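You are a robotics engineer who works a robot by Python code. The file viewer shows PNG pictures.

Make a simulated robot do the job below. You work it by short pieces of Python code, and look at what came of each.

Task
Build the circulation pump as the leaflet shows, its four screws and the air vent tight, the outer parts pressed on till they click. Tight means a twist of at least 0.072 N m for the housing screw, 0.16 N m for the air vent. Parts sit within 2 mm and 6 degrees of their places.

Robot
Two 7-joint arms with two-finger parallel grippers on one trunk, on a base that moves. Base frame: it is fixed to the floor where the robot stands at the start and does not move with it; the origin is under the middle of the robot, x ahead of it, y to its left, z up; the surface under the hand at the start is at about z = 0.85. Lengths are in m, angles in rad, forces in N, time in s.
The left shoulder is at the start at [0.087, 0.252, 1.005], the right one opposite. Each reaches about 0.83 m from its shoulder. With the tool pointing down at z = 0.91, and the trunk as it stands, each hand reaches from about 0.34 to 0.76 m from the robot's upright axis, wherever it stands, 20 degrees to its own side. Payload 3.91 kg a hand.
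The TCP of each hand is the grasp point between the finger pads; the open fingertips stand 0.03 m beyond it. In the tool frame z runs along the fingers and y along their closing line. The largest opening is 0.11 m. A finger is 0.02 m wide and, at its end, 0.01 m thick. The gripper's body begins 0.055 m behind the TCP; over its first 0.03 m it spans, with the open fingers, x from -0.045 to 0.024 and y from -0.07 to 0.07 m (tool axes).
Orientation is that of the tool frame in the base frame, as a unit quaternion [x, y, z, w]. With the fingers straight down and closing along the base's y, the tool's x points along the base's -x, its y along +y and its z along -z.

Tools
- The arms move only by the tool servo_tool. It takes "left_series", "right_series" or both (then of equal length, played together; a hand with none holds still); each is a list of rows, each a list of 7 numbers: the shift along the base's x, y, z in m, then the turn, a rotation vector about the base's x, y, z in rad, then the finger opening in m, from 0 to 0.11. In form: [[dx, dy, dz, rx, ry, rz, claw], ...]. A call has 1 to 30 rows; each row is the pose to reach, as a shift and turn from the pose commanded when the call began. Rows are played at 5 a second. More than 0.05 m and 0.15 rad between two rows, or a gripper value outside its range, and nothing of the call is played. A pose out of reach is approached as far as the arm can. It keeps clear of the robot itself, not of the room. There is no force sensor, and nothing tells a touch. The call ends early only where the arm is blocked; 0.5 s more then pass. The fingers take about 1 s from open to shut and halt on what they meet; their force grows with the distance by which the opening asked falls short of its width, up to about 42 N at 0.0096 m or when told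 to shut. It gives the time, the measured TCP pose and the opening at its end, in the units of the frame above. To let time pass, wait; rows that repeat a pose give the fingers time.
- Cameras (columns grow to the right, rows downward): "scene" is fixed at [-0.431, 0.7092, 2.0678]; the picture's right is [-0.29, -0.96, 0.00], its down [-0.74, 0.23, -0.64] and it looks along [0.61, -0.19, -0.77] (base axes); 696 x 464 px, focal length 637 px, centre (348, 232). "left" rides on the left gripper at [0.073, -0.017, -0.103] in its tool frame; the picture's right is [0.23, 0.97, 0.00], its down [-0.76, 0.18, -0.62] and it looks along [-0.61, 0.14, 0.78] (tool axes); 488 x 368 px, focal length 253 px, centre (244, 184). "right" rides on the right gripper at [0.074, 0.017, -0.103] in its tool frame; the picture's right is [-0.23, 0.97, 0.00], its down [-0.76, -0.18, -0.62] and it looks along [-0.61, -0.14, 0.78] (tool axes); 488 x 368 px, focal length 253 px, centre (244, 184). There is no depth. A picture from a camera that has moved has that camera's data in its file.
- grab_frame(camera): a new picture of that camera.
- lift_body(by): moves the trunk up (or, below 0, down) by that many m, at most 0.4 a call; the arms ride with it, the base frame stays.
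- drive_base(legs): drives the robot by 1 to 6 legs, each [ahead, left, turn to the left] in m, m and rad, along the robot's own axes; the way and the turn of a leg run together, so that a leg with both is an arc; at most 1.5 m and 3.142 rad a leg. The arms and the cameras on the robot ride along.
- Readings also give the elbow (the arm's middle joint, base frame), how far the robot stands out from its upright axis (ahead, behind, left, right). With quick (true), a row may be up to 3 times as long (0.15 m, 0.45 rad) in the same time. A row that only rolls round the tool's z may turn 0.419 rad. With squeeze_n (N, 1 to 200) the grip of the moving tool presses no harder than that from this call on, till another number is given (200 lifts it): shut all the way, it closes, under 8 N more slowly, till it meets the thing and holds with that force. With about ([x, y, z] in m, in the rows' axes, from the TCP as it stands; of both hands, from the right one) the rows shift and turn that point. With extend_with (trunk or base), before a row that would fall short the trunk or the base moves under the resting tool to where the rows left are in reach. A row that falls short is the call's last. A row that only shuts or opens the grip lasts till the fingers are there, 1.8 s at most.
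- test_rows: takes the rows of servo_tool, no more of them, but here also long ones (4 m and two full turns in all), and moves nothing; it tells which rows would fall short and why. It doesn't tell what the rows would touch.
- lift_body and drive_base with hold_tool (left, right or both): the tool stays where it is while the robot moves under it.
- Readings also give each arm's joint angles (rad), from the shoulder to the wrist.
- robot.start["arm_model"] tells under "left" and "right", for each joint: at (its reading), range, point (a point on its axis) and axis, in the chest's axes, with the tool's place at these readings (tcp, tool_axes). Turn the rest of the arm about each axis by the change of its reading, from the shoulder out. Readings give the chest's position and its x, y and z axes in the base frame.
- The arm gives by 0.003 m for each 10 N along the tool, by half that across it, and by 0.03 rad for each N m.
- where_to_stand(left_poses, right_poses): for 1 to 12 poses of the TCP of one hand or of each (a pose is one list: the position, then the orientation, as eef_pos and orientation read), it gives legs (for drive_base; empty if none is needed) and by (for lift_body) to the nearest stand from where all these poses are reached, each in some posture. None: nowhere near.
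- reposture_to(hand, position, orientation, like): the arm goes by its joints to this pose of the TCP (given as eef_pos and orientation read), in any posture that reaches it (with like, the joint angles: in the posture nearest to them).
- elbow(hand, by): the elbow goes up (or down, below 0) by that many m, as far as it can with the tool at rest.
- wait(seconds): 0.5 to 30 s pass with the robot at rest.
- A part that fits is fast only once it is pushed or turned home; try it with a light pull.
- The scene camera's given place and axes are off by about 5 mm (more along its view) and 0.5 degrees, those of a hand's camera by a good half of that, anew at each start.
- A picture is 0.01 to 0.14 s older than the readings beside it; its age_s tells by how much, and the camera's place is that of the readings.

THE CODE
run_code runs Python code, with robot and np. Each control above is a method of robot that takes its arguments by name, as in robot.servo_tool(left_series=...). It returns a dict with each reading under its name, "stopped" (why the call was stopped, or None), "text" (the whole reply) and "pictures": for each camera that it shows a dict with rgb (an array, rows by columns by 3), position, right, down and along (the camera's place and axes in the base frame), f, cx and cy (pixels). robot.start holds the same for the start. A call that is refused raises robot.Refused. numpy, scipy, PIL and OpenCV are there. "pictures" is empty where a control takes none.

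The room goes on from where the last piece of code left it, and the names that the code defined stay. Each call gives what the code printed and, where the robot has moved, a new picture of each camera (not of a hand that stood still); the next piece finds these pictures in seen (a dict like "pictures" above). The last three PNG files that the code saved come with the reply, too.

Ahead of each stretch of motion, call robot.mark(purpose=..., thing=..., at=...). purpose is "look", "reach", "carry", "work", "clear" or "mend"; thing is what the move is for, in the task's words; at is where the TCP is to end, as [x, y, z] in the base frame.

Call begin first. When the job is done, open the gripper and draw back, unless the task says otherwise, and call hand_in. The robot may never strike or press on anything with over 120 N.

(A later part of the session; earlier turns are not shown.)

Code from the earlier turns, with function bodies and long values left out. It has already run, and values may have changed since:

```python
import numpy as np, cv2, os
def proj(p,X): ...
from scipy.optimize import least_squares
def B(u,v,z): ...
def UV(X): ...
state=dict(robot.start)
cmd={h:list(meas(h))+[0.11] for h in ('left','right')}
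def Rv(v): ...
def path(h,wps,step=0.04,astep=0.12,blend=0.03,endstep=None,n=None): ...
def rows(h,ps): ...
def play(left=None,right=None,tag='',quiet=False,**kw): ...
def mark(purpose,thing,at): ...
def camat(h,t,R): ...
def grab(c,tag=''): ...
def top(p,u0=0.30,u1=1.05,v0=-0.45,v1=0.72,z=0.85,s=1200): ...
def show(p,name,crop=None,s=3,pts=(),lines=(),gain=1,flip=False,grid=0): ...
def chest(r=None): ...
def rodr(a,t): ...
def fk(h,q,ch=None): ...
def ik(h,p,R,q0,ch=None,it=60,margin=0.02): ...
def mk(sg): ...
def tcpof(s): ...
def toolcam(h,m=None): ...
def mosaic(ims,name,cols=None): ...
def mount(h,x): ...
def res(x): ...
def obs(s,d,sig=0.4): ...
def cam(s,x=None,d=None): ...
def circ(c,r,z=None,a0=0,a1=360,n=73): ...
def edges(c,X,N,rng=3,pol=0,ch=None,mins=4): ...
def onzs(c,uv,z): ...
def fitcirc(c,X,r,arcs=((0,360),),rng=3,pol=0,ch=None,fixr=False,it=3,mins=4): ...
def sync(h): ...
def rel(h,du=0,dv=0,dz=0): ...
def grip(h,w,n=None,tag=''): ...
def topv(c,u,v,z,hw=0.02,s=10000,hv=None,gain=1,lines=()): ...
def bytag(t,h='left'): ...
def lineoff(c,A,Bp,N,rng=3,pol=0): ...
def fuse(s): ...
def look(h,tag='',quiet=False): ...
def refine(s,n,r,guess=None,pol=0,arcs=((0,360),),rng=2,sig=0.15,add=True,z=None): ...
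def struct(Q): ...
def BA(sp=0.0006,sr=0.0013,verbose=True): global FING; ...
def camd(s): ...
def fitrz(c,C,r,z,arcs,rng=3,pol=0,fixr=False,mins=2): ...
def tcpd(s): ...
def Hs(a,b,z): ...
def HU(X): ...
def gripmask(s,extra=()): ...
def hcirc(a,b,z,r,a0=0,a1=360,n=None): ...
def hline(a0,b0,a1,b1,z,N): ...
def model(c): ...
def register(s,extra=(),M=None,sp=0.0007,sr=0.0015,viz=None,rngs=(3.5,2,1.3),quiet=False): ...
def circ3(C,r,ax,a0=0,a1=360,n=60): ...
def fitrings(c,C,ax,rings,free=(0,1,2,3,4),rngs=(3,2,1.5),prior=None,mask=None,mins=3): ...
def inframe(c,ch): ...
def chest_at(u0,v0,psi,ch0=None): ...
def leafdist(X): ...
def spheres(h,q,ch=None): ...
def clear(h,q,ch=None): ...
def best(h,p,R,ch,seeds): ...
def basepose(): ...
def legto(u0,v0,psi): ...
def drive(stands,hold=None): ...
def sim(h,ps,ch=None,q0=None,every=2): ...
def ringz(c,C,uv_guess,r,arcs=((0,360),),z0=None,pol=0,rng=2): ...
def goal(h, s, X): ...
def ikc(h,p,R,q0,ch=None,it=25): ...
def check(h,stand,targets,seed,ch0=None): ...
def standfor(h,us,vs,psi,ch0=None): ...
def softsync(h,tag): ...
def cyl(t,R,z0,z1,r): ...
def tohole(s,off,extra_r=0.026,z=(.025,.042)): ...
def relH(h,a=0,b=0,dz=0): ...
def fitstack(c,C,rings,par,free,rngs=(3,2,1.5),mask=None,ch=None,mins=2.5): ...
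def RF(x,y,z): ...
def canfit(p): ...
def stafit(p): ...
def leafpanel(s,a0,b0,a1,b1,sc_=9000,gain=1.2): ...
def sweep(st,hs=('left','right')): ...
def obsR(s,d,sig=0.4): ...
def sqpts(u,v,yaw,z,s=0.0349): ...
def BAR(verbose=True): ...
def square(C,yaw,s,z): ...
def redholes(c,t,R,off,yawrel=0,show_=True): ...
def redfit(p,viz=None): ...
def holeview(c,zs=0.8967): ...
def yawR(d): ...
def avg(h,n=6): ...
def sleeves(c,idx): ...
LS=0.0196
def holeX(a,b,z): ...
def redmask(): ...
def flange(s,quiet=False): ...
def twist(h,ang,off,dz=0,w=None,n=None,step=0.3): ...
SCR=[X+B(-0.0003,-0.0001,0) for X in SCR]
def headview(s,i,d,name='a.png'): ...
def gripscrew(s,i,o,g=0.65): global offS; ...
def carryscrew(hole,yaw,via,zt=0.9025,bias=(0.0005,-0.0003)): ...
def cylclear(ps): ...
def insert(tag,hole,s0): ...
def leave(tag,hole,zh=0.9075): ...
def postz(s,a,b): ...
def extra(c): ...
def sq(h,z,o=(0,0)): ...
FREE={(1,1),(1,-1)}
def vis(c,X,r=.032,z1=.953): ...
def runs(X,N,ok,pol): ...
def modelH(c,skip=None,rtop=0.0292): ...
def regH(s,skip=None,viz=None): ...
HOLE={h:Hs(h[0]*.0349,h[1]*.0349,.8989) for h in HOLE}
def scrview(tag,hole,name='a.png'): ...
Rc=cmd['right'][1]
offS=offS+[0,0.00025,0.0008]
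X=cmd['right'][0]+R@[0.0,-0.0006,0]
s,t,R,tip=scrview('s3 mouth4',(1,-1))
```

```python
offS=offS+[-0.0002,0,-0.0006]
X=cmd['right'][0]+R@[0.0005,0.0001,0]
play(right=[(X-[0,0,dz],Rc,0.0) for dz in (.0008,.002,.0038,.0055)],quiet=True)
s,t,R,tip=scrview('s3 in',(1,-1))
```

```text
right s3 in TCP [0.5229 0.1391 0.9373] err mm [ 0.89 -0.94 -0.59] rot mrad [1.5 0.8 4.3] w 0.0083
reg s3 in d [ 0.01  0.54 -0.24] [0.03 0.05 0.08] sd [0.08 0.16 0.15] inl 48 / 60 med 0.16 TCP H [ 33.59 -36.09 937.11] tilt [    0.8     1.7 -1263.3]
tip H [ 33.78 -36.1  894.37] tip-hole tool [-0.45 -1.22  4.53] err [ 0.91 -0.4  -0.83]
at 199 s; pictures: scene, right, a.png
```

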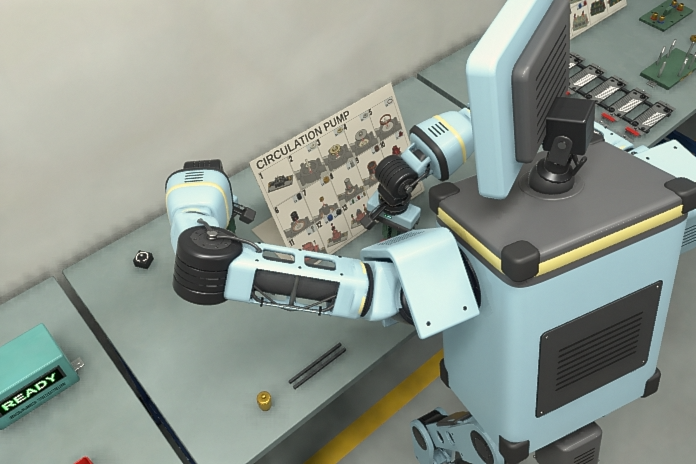

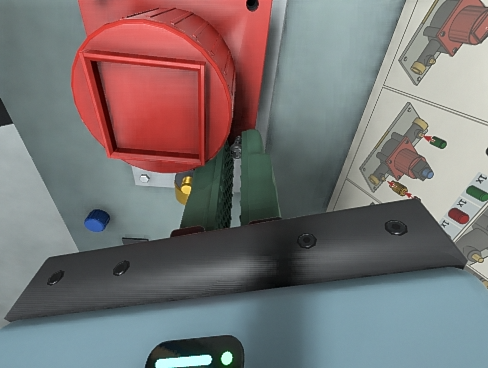

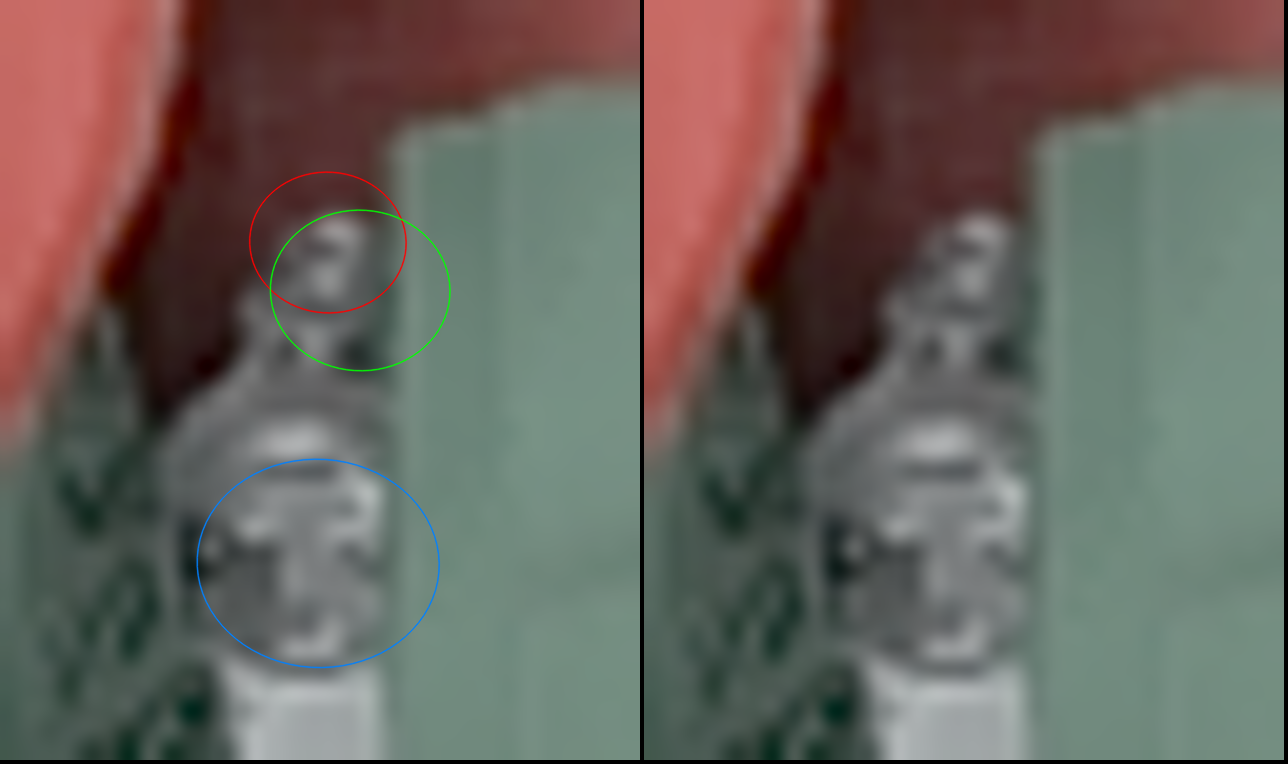

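```python
offS[1]=-0.0001
X=cmd['right'][0]+R@[0.0004,0.0012,0];d2=X[2]-(0.8868+offS[2]+LS)
play(right=[(X-[0,0,d2*f],Rc,0.0) for f in (0.03,.2,.45,.75,1)],quiet=True)
s,t,R,tip=scrview('s3 down',(1,-1))
```

```text
right s3 down TCP [0.5238 0.1415 0.9314] err mm [0.72 0.67 1.9 ] rot mrad [ 1.5 -0.5  2.6] w 0.0083
reg s3 down d [ 0.4  -0.36 -0.34] [-0.05  0.06  0.23] sd [0.08 0.17 0.14] inl 46 / 55 med 0.18 TCP H [ 34.81 -34.63 931.1 ] tilt [    1.5     0.5 -1264.9]
tip H [ 34.78 -34.74 888.35] tip-hole tool [ 0.53  0.15 10.55] err [1.12 0.3  1.56]
at 200 s; pictures: scene, right, a.png
```

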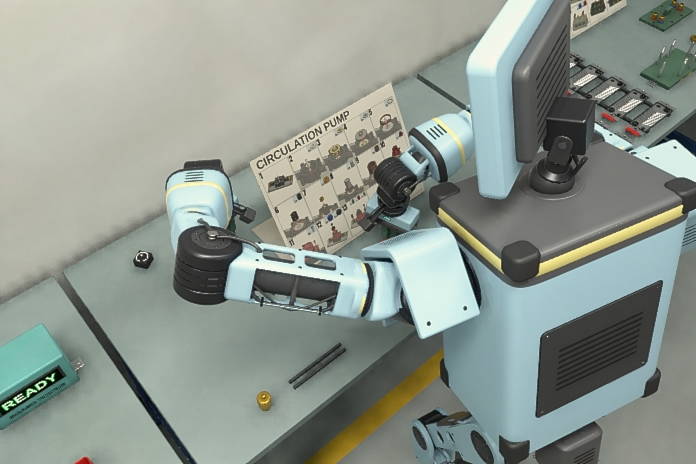

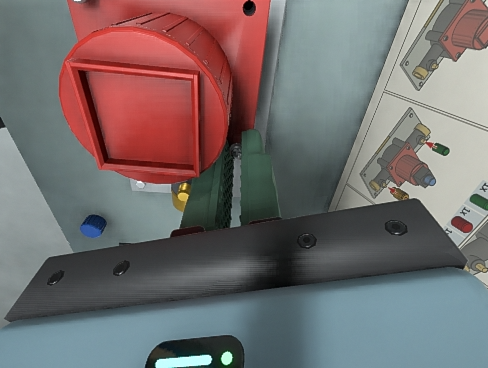

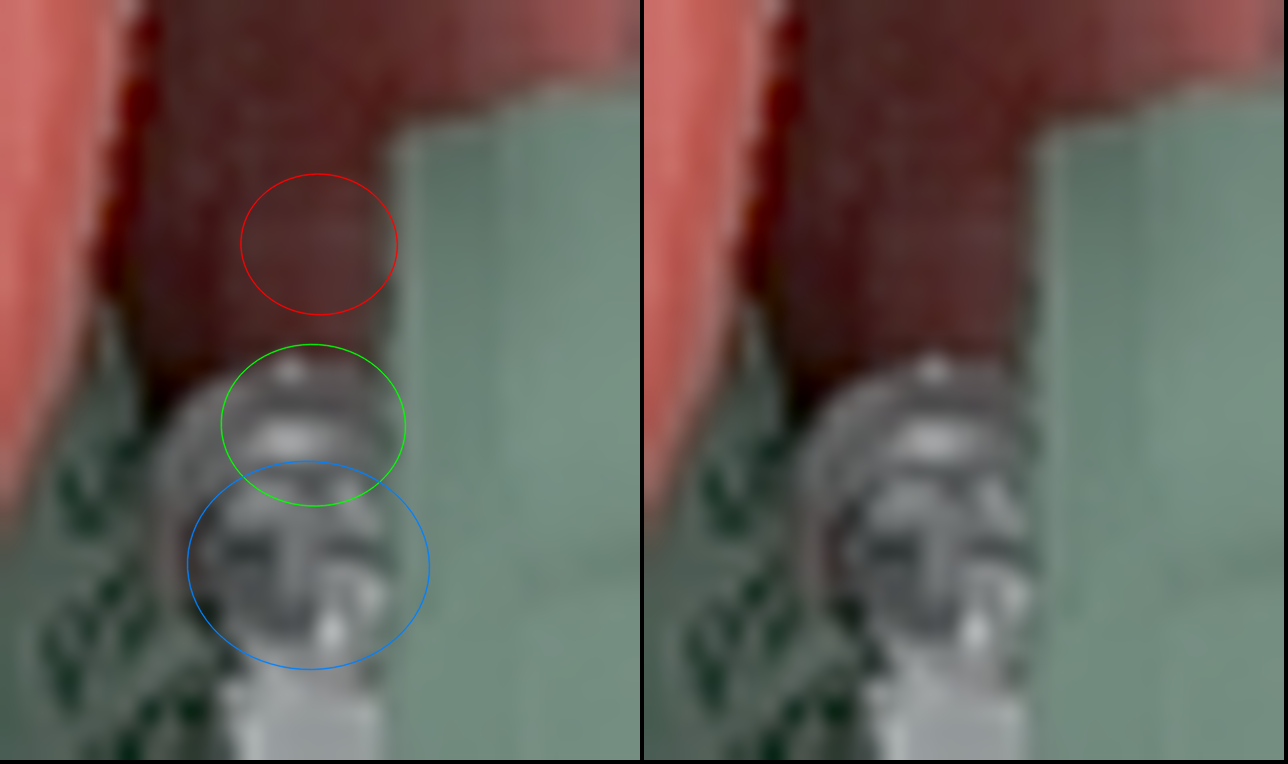

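```python
def leave(tag,hole,zh=0.9078):
    FREE.discard(hole);p,R_,_=cmd['right'];mark('clear','housing screw',p+[0,0,.022])
    play(right=[(p+[0,0,.001],R_,0.018)],quiet=True)
    play(right=path('right',[(p+[0,0,.022],None,0.020)],step=0.015,endstep=0.008),quiet=True)
    s=look('right',tag);s['rgb']=avg('right',6);t,R=regH(s);c=camd(s)
    Xh=np.r_[Hs(hole[0]*.0349,hole[1]*.0349,0)[:2],zh];uv=proj(c,Xh)
    mosaic([show(c,None,(uv[0]-14,uv[1]-18,uv[0]+14,uv[1]+12),24,gain=1.6,lines=l) for l in ([circ(Xh,.0035),circ(Xh,.0047,zh-.0036),circ(Xh,.0028,.8989)],[])],'a.png');return s
s=leave('s3 done',(1,-1))
```

```text
right s3 done TCP [0.5242 0.1401 0.9517] err mm [ 1.12 -0.67  0.11] rot mrad [ 3.5 -0.9  2.2] w 0.0213
reg s3 done d [ 0.07  0.59 -0.62] [0.01 0.1  0.21] sd [0.1  0.18 0.18] inl 52 / 68 med 0.28 TCP H [ 34.89 -35.01 951.03] tilt [    3.5     1.5 -1265.3]
at 202 s; pictures: scene, right, a.png
```

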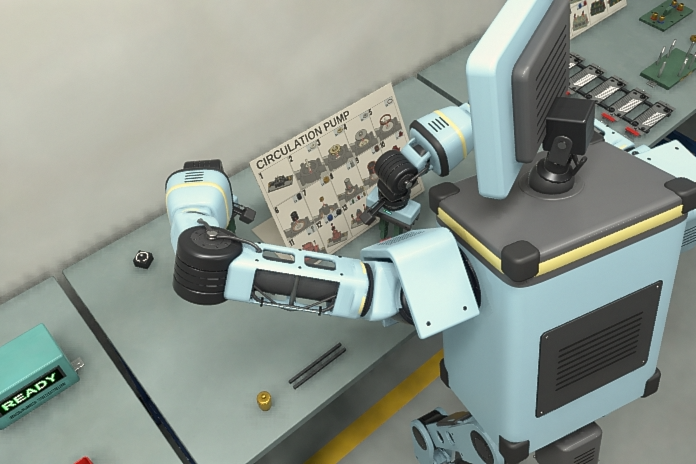

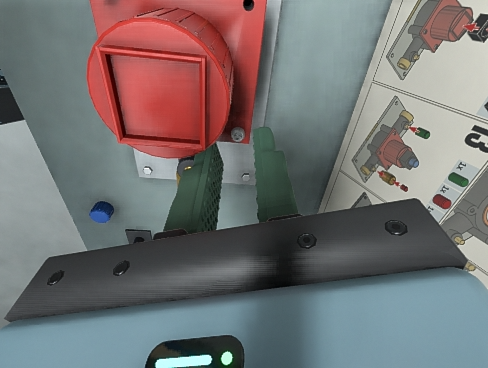

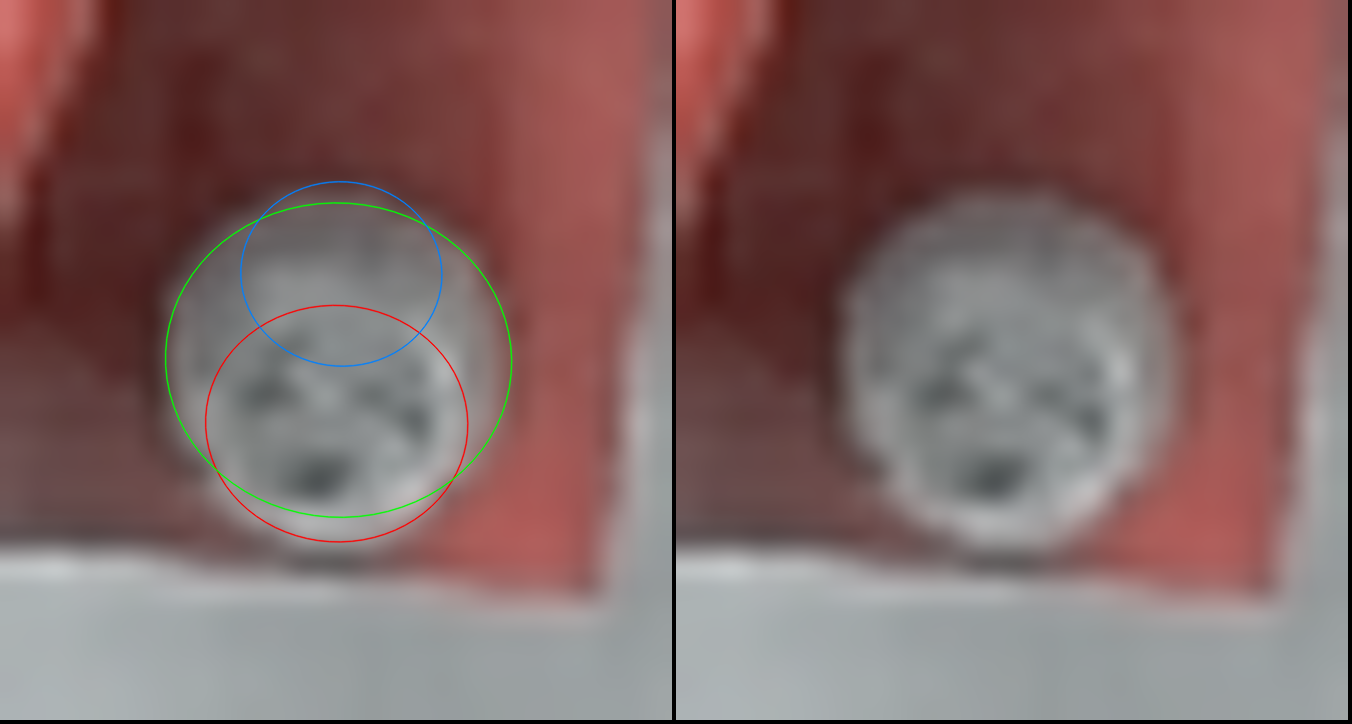

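```python
Rg=yawR(-12);X=np.r_[SCR[3][:2],0.8990]-B(0.0006,0.0003,0);mark('reach','housing screw',X-[0,0,.004])
ps=path('right',[(Hs(.035,-.09,.957),None,None),(X+[0,0,.045],Rg,0.020),(X,None,0.018)],blend=0.03,endstep=0.005);print(cylclear(ps))
play(right=ps)
s=look('right','s4 pre');s['rgb']=avg('right',4);d=sleeves(cam(s),range(4));o=headview(s,3,d.mean(0))
```

```text
0.020313516922526566
right t 205.8 uvz [ 0.4096 -0.1457  0.8987] err mm [-0.62  0.11 -0.3 ] rot err [0.002  0.0002 0.0002] w 0.0191 q [1.981, 0.794, -2.133, 2.293, -1.862, 1.157, -1.656]
right s4 pre TCP [ 0.4094 -0.1451  0.8977] err mm [-0.73  0.65 -1.27] rot mrad [ 3.3 -1.1  0.1] w 0.0191
 sleeve 0 [-0.16 -1.22  0.  ] 0.04 30
 sleeve 1 [ 0.12 -1.13  0.  ] 0.05 30
 sleeve 2 [ 0.01 -1.11  0.  ] 0.04 30
 sleeve 3 [-0.04 -1.08  0.  ] 0.03 28
tool coords of head top [-1.6  -1.25 26.13]
at 206 s; pictures: scene, right, a.png
```

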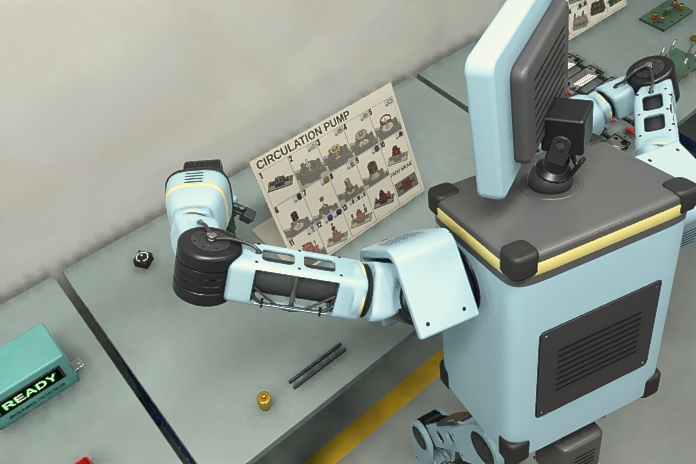

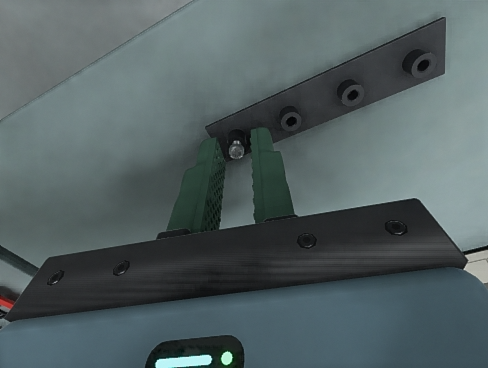

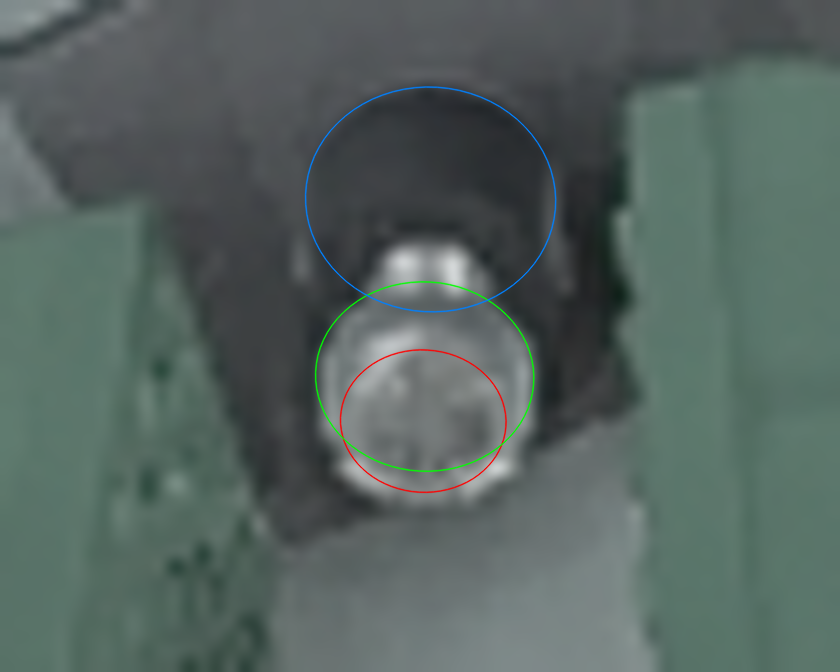

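```python
s=gripscrew(s,3,o+[0,0,.0006],0.65)
def fitS(s,idx):
    c=cam(s);E=[]
    for i in idx:
        X0=np.r_[SCR[i][:2],0.852];d=UV(c['position']-X0);a=np.degrees(np.arctan2(d[1],d[0]));uv=proj(c,X0)
        if not(12<uv[0]<476 and 14<uv[1]<200): continue
        X,r0,e,E_=fitcirc(c,X0,0.00583,((a-75,a+75),),3,1,fixr=True);X,r0,e,E_=fitcirc(c,X,r0,((a-75,a+75),),1.5,1,fixr=True);E.append((X0,proj(c,X)))
    f=least_squares(lambda x:np.r_[np.concatenate([proj(cam(s,None,x*1e-3),X0)-uv for X0,uv in E])/0.2,x[:3]/0.8,x[3:]/1.5],np.zeros(6));return f.x
for tg,i in (('s1 gripped',0),('s2 gripped',1),('s3 gripped',2),('s4 gripped',3)):
    s_=bytag(tg,'right');x=fitS(s_,[k for k in range(4) if k!=i]);R_=Rv(x[3:]*1e-3)@s_['_R'];print(tg,np.round(x,2),np.round(R_.T@(SCR[i]-s_['_t']-x[:3]*1e-3)*1e3,2))
```

```text
right t 207.3 uvz [ 0.4118 -0.1469  0.8953] err mm [ 0.74 -0.07 -0.97] rot err [0.002  0.0002 0.0022] w 0.0082 q [1.974, 0.794, -2.136, 2.281, -1.864, 1.15, -1.669]
right s4 gripped TCP [ 0.4109 -0.1467  0.8952] err mm [-0.09  0.13 -1.09] rot mrad [3.9 0.1 1.7] w 0.0082
 sleeve 0 [ 0.06 -0.34  0.  ] 0.02 30
 sleeve 1 [ 0.32 -0.37  0.  ] 0.04 30
 sleeve 2 [ 0.17 -0.63  0.  ] 0.05 30
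tool coords of head top [ 0.1   0.64 23.59]
s1 gripped [-0.36  0.18  0.43 -0.55 -0.19  0.72] [ 0.32 -0.25 23.57]
s2 gripped [-1.09  0.41 -0.57  0.19  0.22 -0.04] [ 0.04 -0.2  24.99]
s3 gripped [-0.49  0.58  0.29 -0.08  0.    0.83] [-0.11  0.67 23.24]
s4 gripped [-0.2   0.52 -0.53  0.17  0.07 -0.49] [ 0.28  0.48 23.06]
at 207 s; pictures: scene, right, a.png
```

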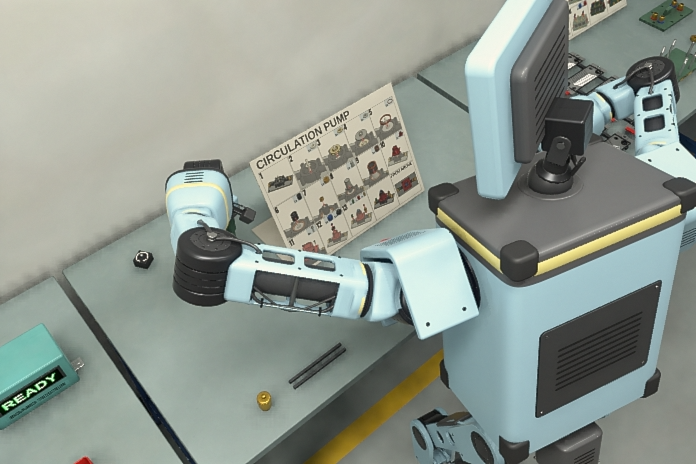

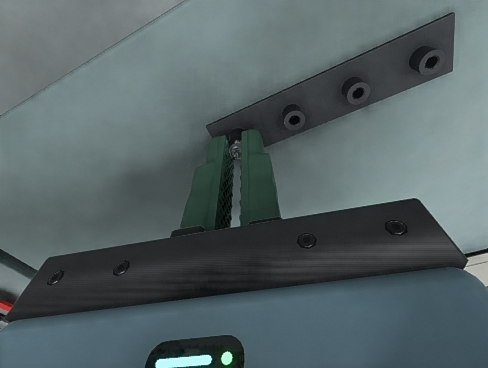

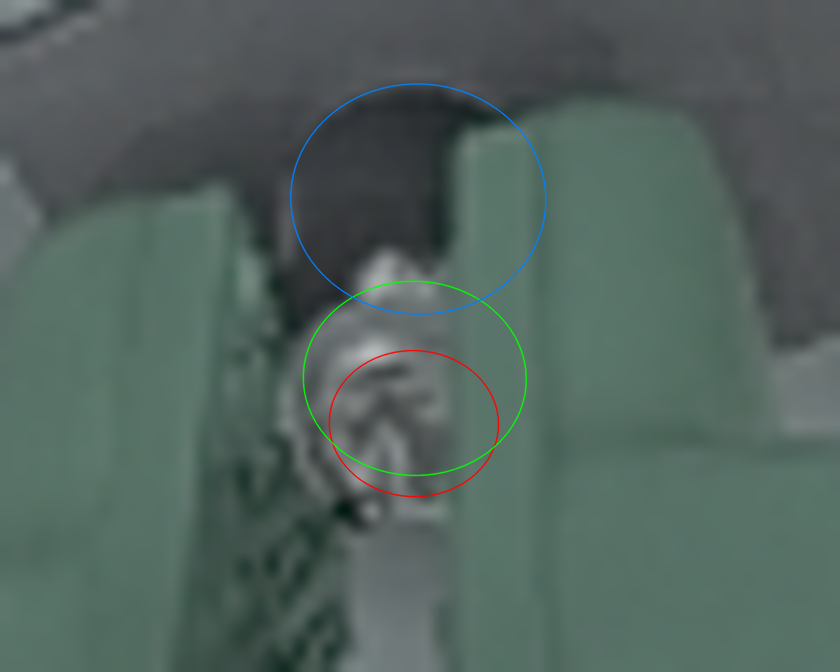

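```python
offS=np.array([-0.0001,-0.00015,0.0231])
ps=carryscrew((1,1),18,[(Hs(.068,-.04,.975),yawR(10),None),(Hs(.062,.03,.972),yawR(18),None)],zt=0.9035,bias=(0.0012,0.0002));print(len(ps),cylclear(ps))
print(min(clear('right',ik('right',p,R_,np.array(state['right_joint angles']))[0])[0] for p,R_,w in ps[8:]))
play(right=ps);s,t,R,tip=scrview('s4 near',(1,1))
```

```text
19 0.0029430796264383954
0.09236222127686067
right t 212.3 uvz [0.5245 0.209  0.9445] err mm [ 0.77 -1.5  -1.7 ] rot err [-0.0007  0.0019  0.0003] w 0.0082 q [1.733, -0.288, -1.672, 1.379, -1.695, 1.487, -2.044]
right s4 near TCP [0.5244 0.2086 0.9444] err mm [ 0.71 -1.91 -1.76] rot mrad [0.3 1.8 0.3] w 0.0082
reg s4 near d [-0.01 -0.69  0.44] [-0.38  0.15  0.33] sd [0.21 0.1  0.21] inl 41 / 54 med 0.23 TCP H [ 34.28  32.22 944.87] tilt [  0.2   2.  303.7]
tip H [ 34.34  32.1  902.17] tip-hole tool [ 1.4  -2.49 -3.27] err [ 0.7  -2.6  -1.33]
at 212 s; pictures: scene, right, a.png
```

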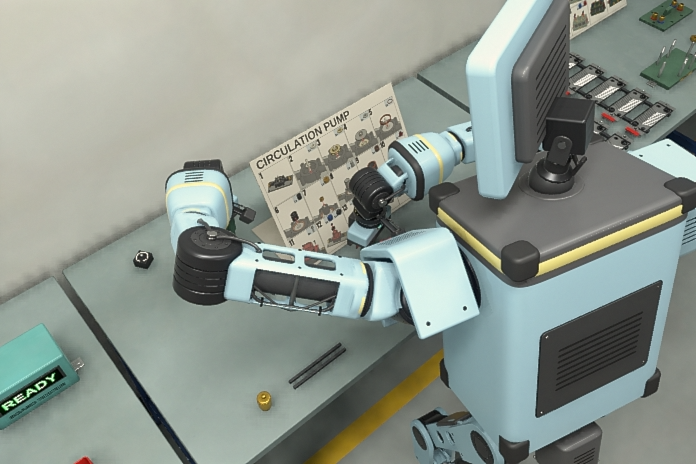

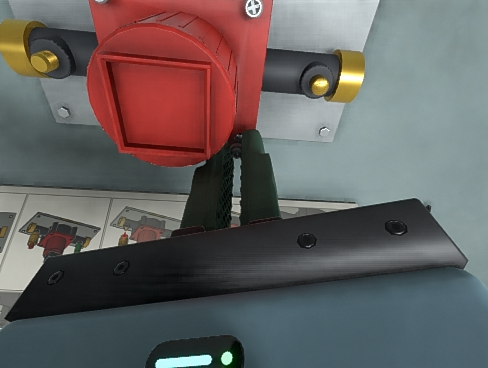

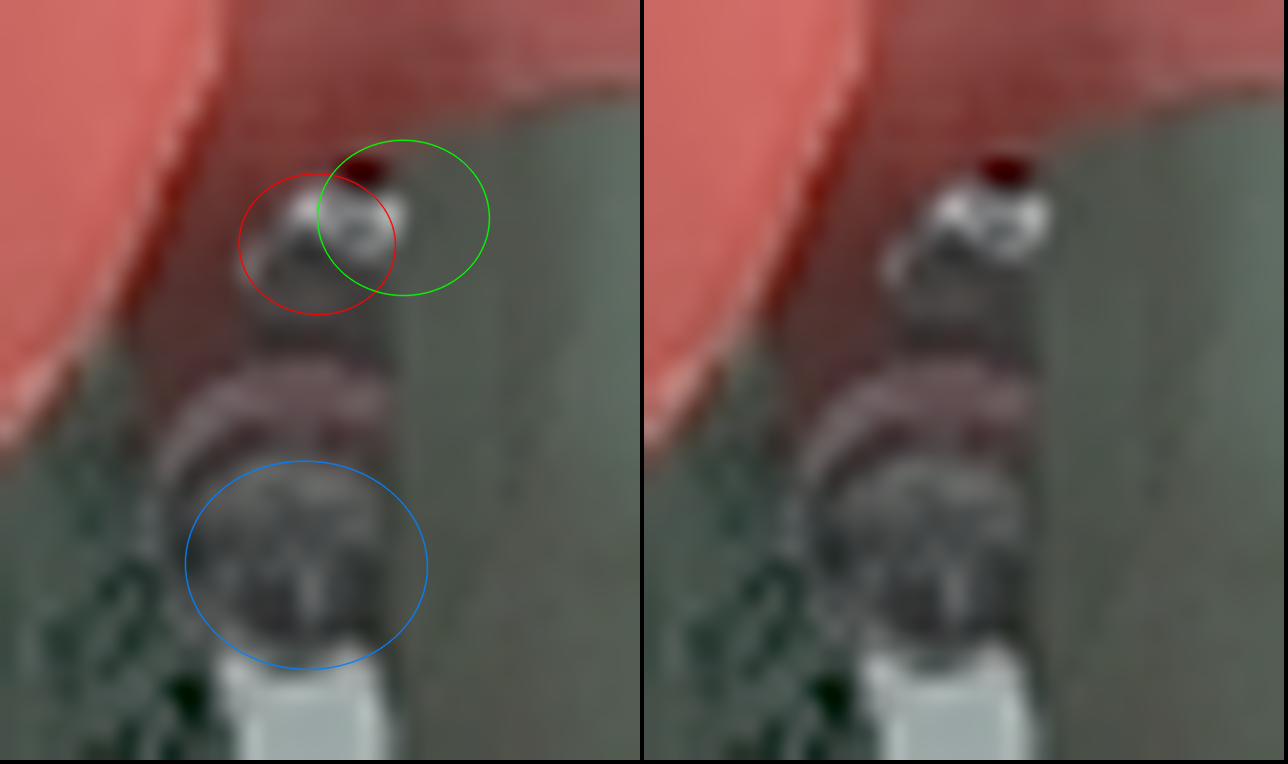

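```python
offS=offS+[0,0.0002,0]
X=cmd['right'][0]+R@[-0.0010,0.0011,0];Rc=cmd['right'][1]
play(right=[(X-[0,0,dz],Rc,0.0) for dz in (.0007,.0016)],quiet=True)
s,t,R,tip=scrview('s4 mouth',(1,1))
```

```text
right s4 mouth TCP [0.5248 0.21   0.9431] err mm [ 0.43 -1.84 -1.49] rot mrad [0.  2.2 1.5] w 0.0082
reg s4 mouth d [-0.2  -0.06  0.08] [-0.13  0.09  0.13] sd [0.2  0.09 0.2 ] inl 43 / 57 med 0.21 TCP H [ 34.41  34.27 943.19] tilt [  0.3   2.3 304.7]
tip H [ 34.39  34.34 900.49] tip-hole tool [ 0.66 -0.37 -1.59] err [ 0.22 -1.9  -1.41]
at 213 s; pictures: scene, a.png
```

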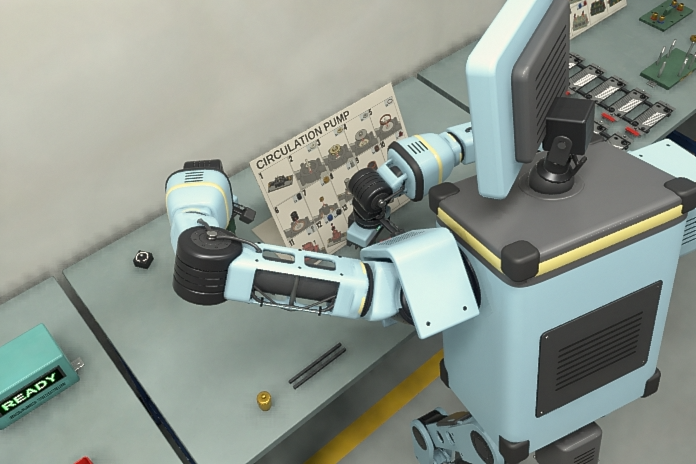

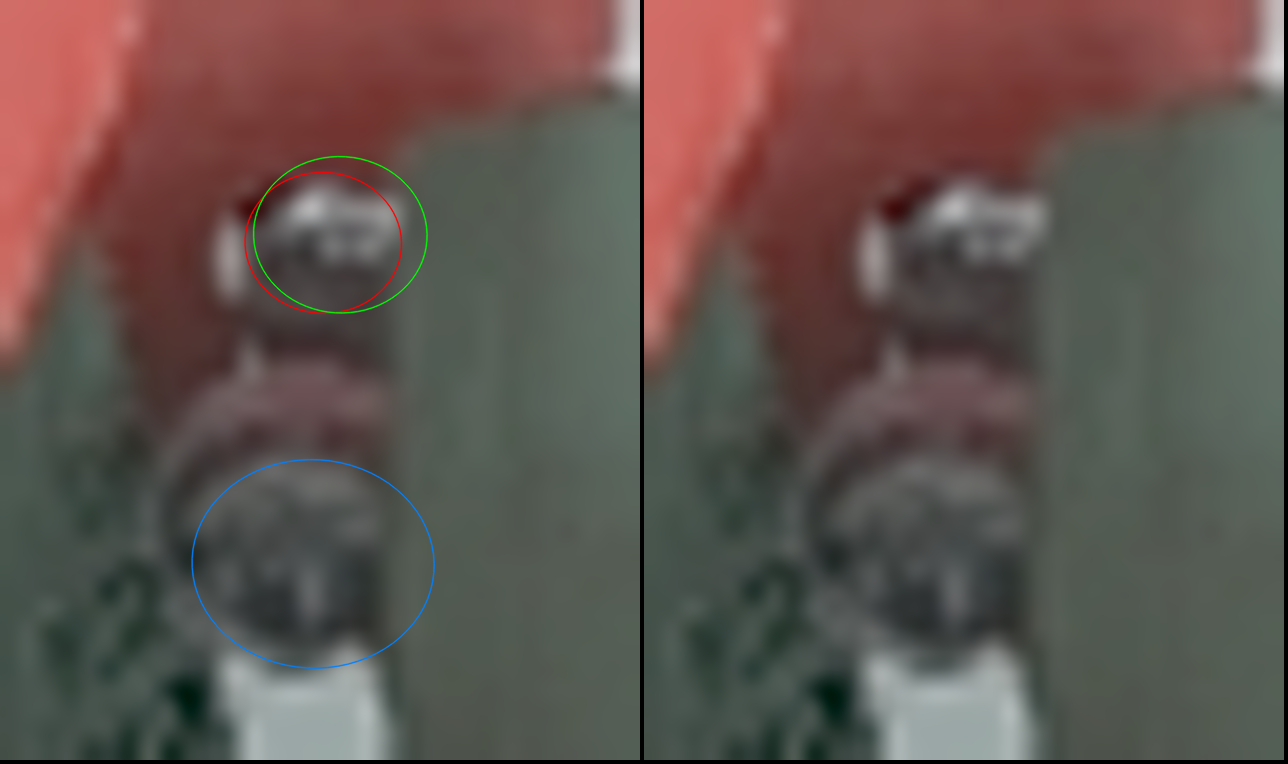

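```python
regH(s,(1,1),viz='a.png');t2,R2=register(s,extra=redmask(),viz='b.png');print(np.round(R2.T@(t2+R2@(offS+[0,0,LS])-HOLE[1,1])*1e3,2));flange(s)
```

```text
reg s4 mouth d [-0.2  -0.06  0.08] [-0.13  0.09  0.13] sd [0.2  0.09 0.2 ] inl 43 / 57 med 0.21 TCP H [ 34.41  34.27 943.19] tilt [  0.3   2.3 304.7]
reg s4 mouth d [-0.24  0.12 -0.15] [0.03 0.22 0.13] sd [0.19 0.21 0.17] inl 59 / 85 med 0.19 TCP H [ 34.38  34.44 942.96] tilt [  0.5   2.4 304.7]
[ 0.64 -0.19 -1.36]
 edge 1 far 21 off 0.11 slope deg -0.92 at mean 0.22
 edge 3 far 5 off -0.01 slope deg -1.06 at mean -0.46
 hole (-1, 1) [-34.03  35.26 898.9 ] 2.99 0.07
at 213 s; pictures: a.png, b.png
```

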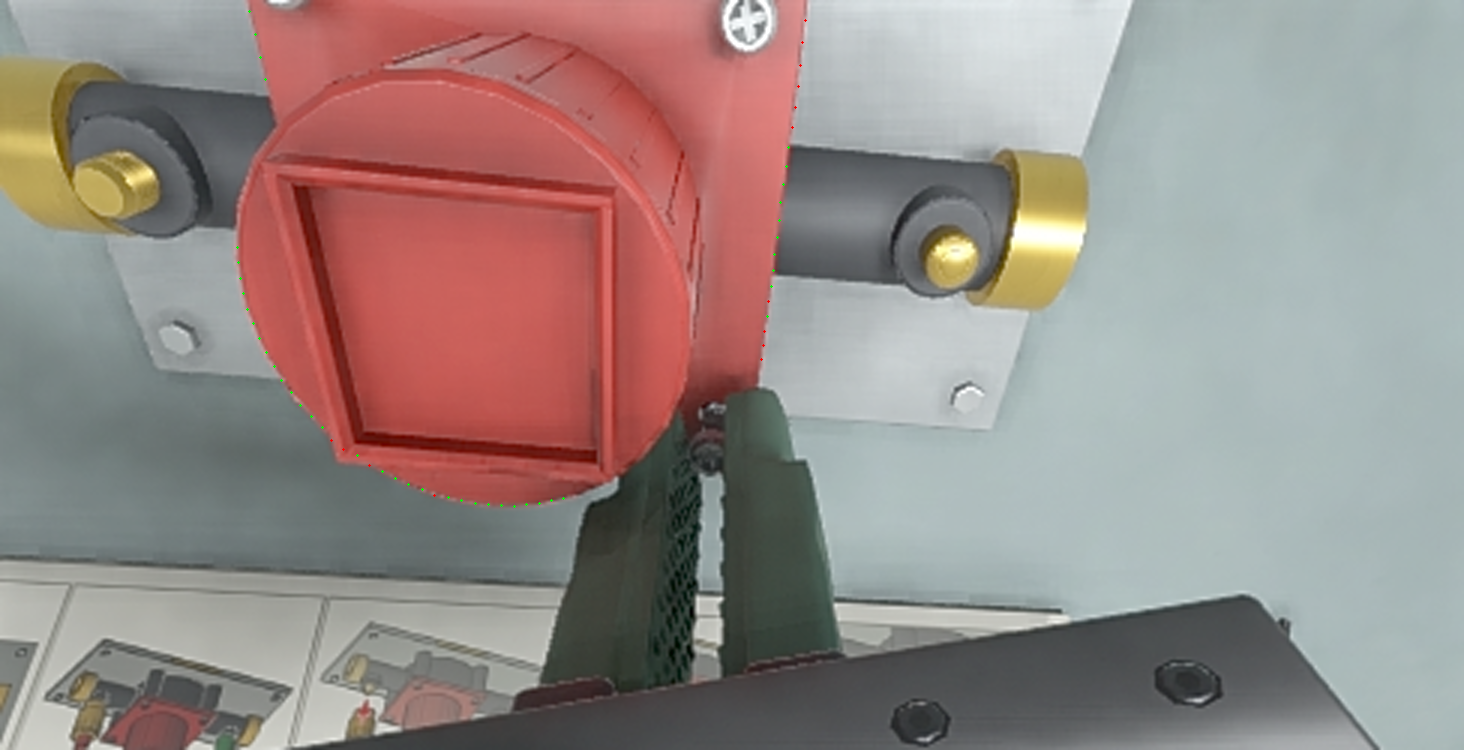

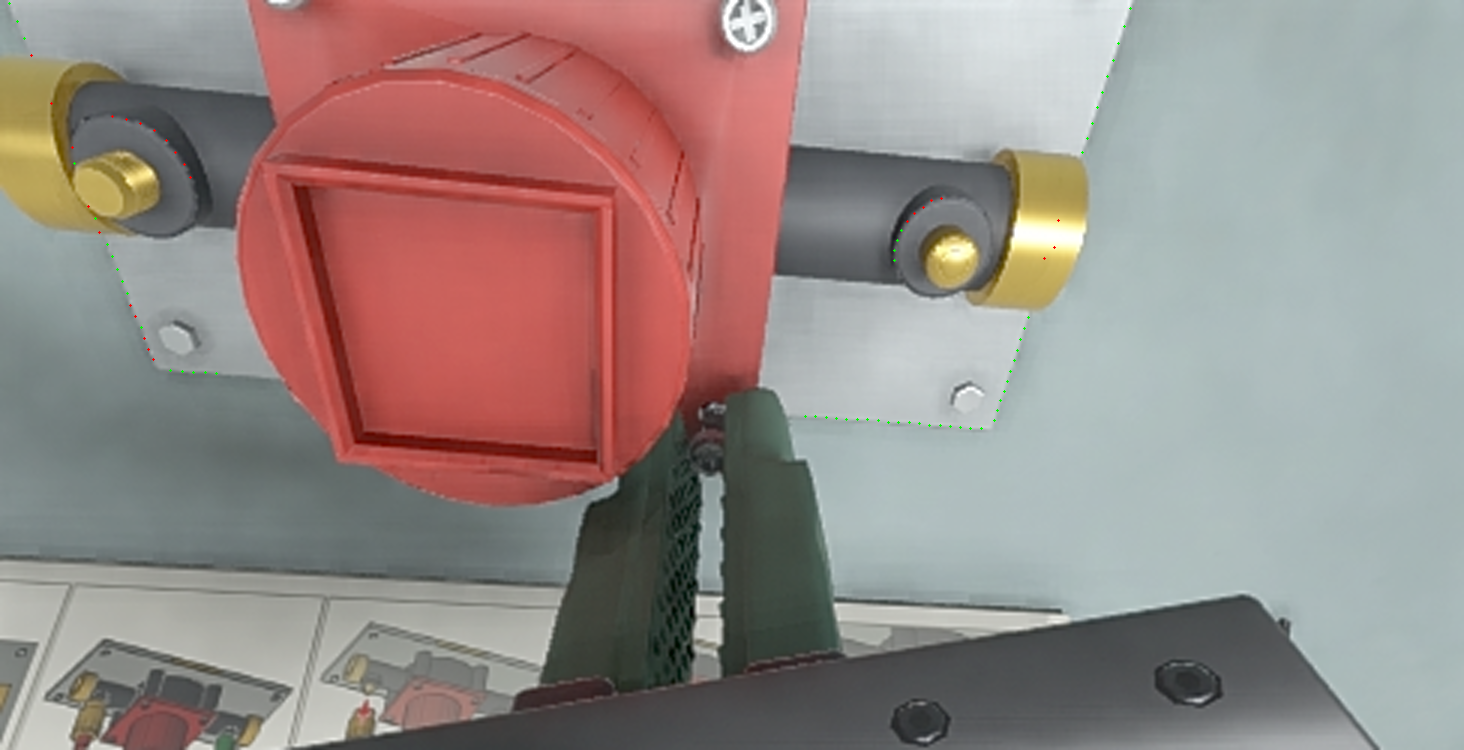

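```python
HOLE[1,1]=Hs(.0354,.0345,.8989)
X=relH('right',0.0007,-0.0001,0)
play(right=[(X-[0,0,.0009],Rc,0.0)],quiet=True)
s,t,R,tip=scrview('s4 mouth2',(1,1))
```

```text
right s4 mouth2 TCP [0.5264 0.2115 0.9432] err mm [ 1.4  -0.25 -0.49] rot mrad [0.2 3.  1.5] w 0.0082
reg s4 mouth2 d [-1.01 -0.84 -0.01] [-0.2   0.14  0.16] sd [0.19 0.09 0.19] inl 41 / 54 med 0.22 TCP H [ 35.27  34.98 943.21] tilt [  0.4   3.1 304.8]
tip H [ 35.22  35.05 900.51] tip-hole tool [ 0.    0.58 -1.6 ] err [ 0.39 -1.1  -0.49]
at 214 s; pictures: scene, a.png
```

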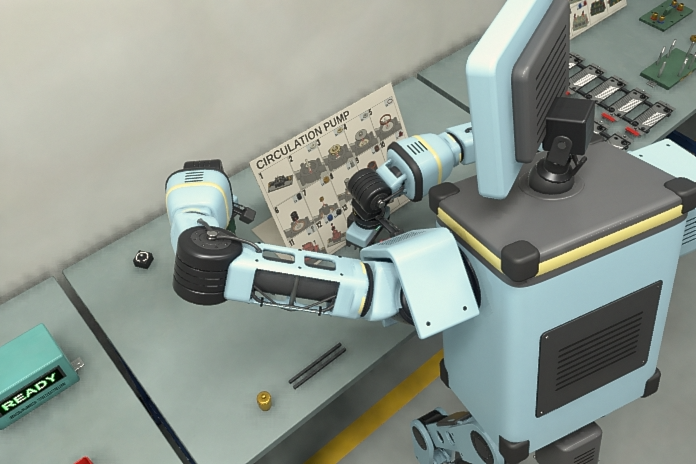

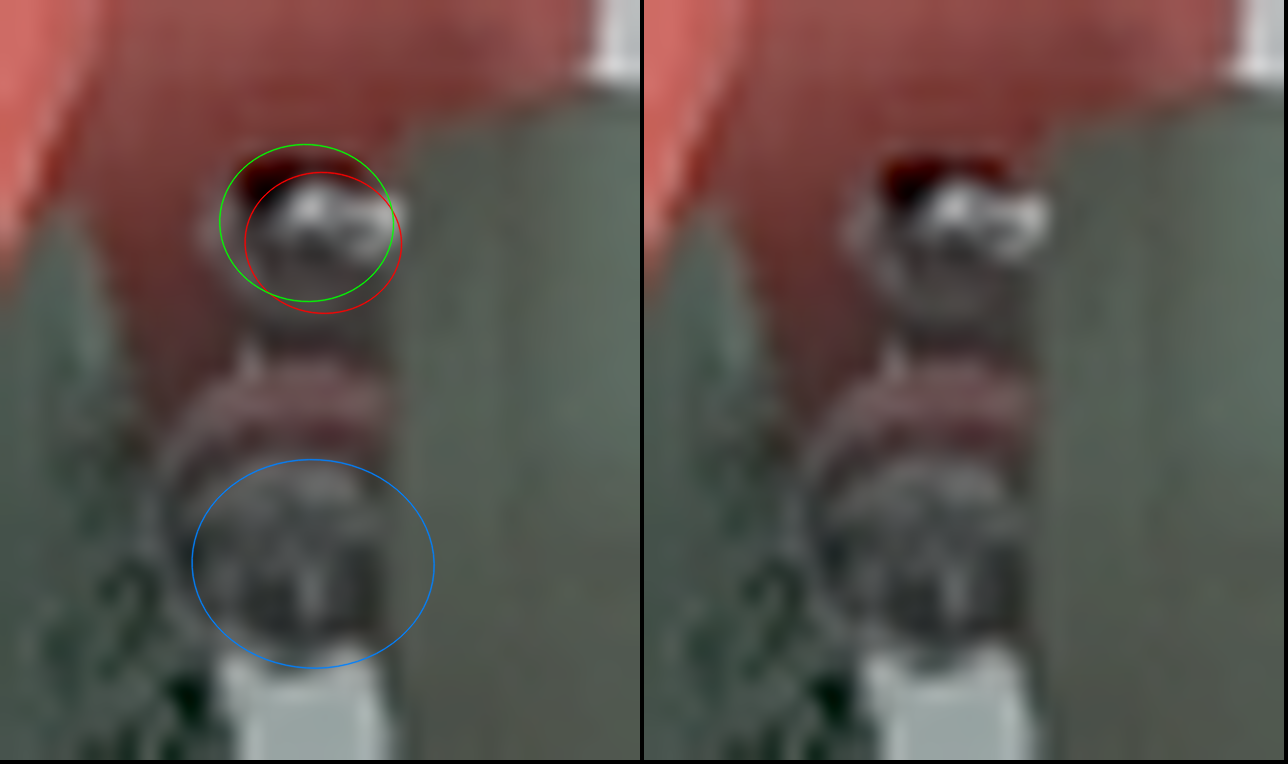

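```python
X=cmd['right'][0]+R@[0.0,-0.0008,0]
play(right=[(X-[0,0,dz],Rc,0.0) for dz in (0,0.0003,.0018,.0035,.005)],quiet=True)
s,t,R,tip=scrview('s4 in',(1,1))
```

```text
right s4 in TCP [0.5265 0.209  0.9382] err mm [ 1.26 -2.03 -0.53] rot mrad [0.9 2.2 0.4] w 0.0082
reg s4 in d [-0.25  0.11  0.11] [0.08 0.02 0.01] sd [0.22 0.11 0.21] inl 38 / 53 med 0.26 TCP H [ 36.15  33.4  938.27] tilt [  1.3   2.1 303.5]
tip H [ 36.14  33.52 895.57] tip-hole tool [-0.4  -1.17  3.33] err [ 1.01 -1.92 -0.43]
at 215 s; pictures: scene, right, a.png
```

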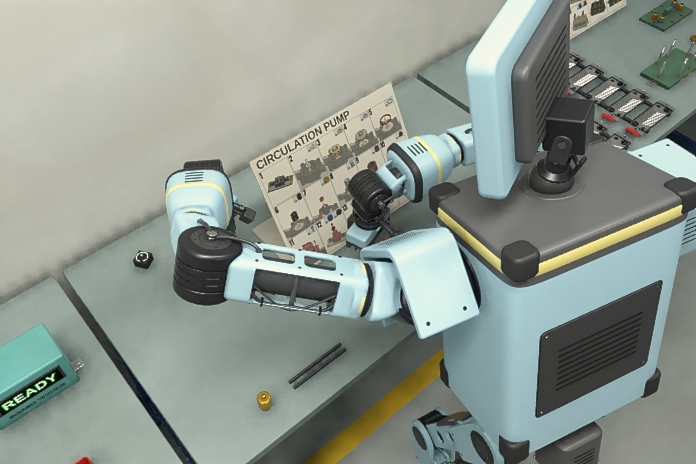

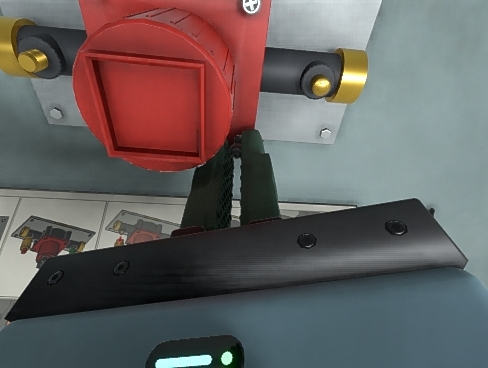

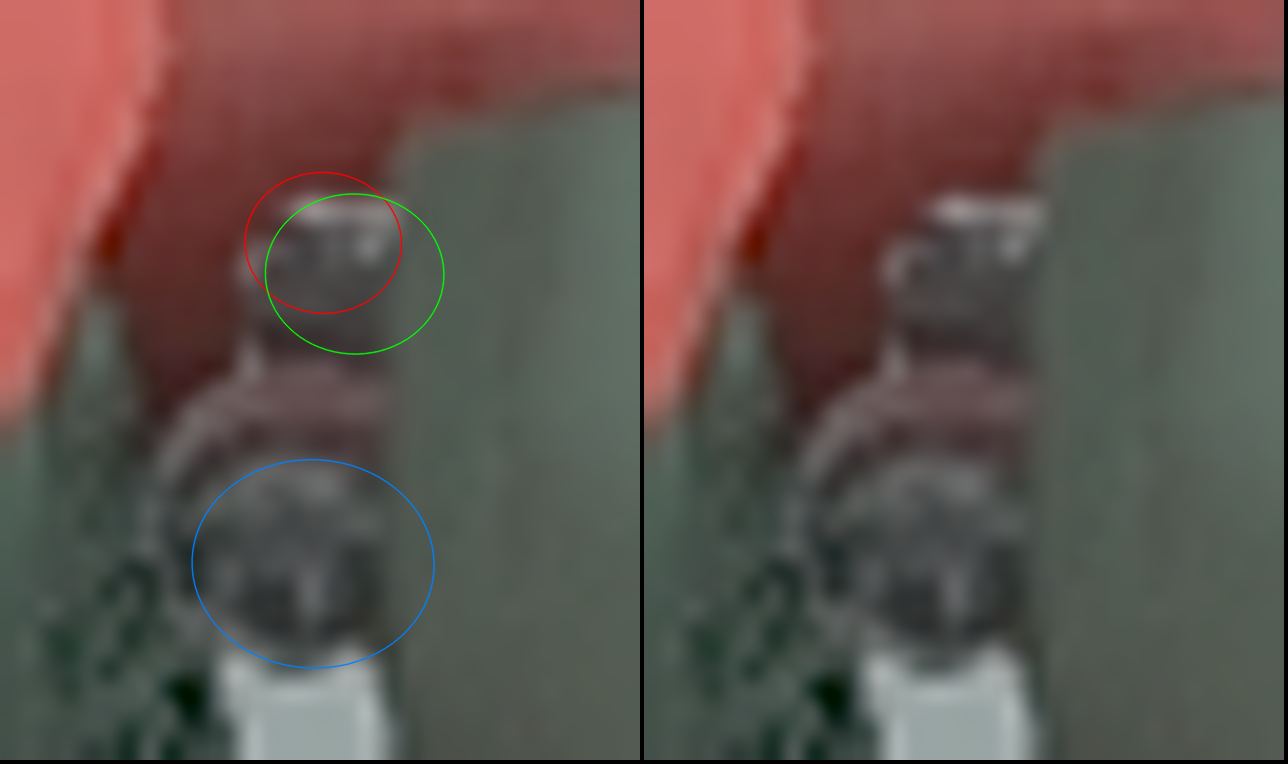

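```python
X=relH('right',-0.0008,0.0010,0);d2=X[2]-(0.8868+offS[2]+LS)
play(right=[(X-[0,0,d2*f],Rc,0.0) for f in (0.05,.22,.48,.77,1)],quiet=True)
s,t,R,tip=scrview('s4 down',(1,1),'b.png')
if tip[2]<0.8895: s=leave('s4 done',(1,1))
```

```text
right s4 down TCP [0.5259 0.2114 0.931 ] err mm [ 1.43 -0.67  1.49] rot mrad [-1.7  1.6  1.3] w 0.0082
reg s4 down d [-0.58 -0.69 -0.12] [ 0.1  -0.05  0.03] sd [0.2  0.09 0.19] inl 38 / 54 med 0.32 TCP H [ 35.18  34.95 930.87] tilt [ -1.3   1.7 304.4]
tip H [ 35.2   34.96 888.17] tip-hole tool [ 0.03  0.52 10.73] err [ 0.85 -1.36  1.37]
right s4 done TCP [0.5258 0.2111 0.9511] err mm [ 1.28 -0.91 -0.38] rot mrad [-0.7  1.2  0.9] w 0.0223
reg s4 done d [-0.39 -0.83  0.16] [-0.03  0.05  0.17] sd [0.19 0.09 0.2 ] inl 45 / 61 med 0.24 TCP H [ 35.22  34.58 951.28] tilt [ -0.5   1.3 304.1]
at 218 s; pictures: scene, right, b.png, a.png
```

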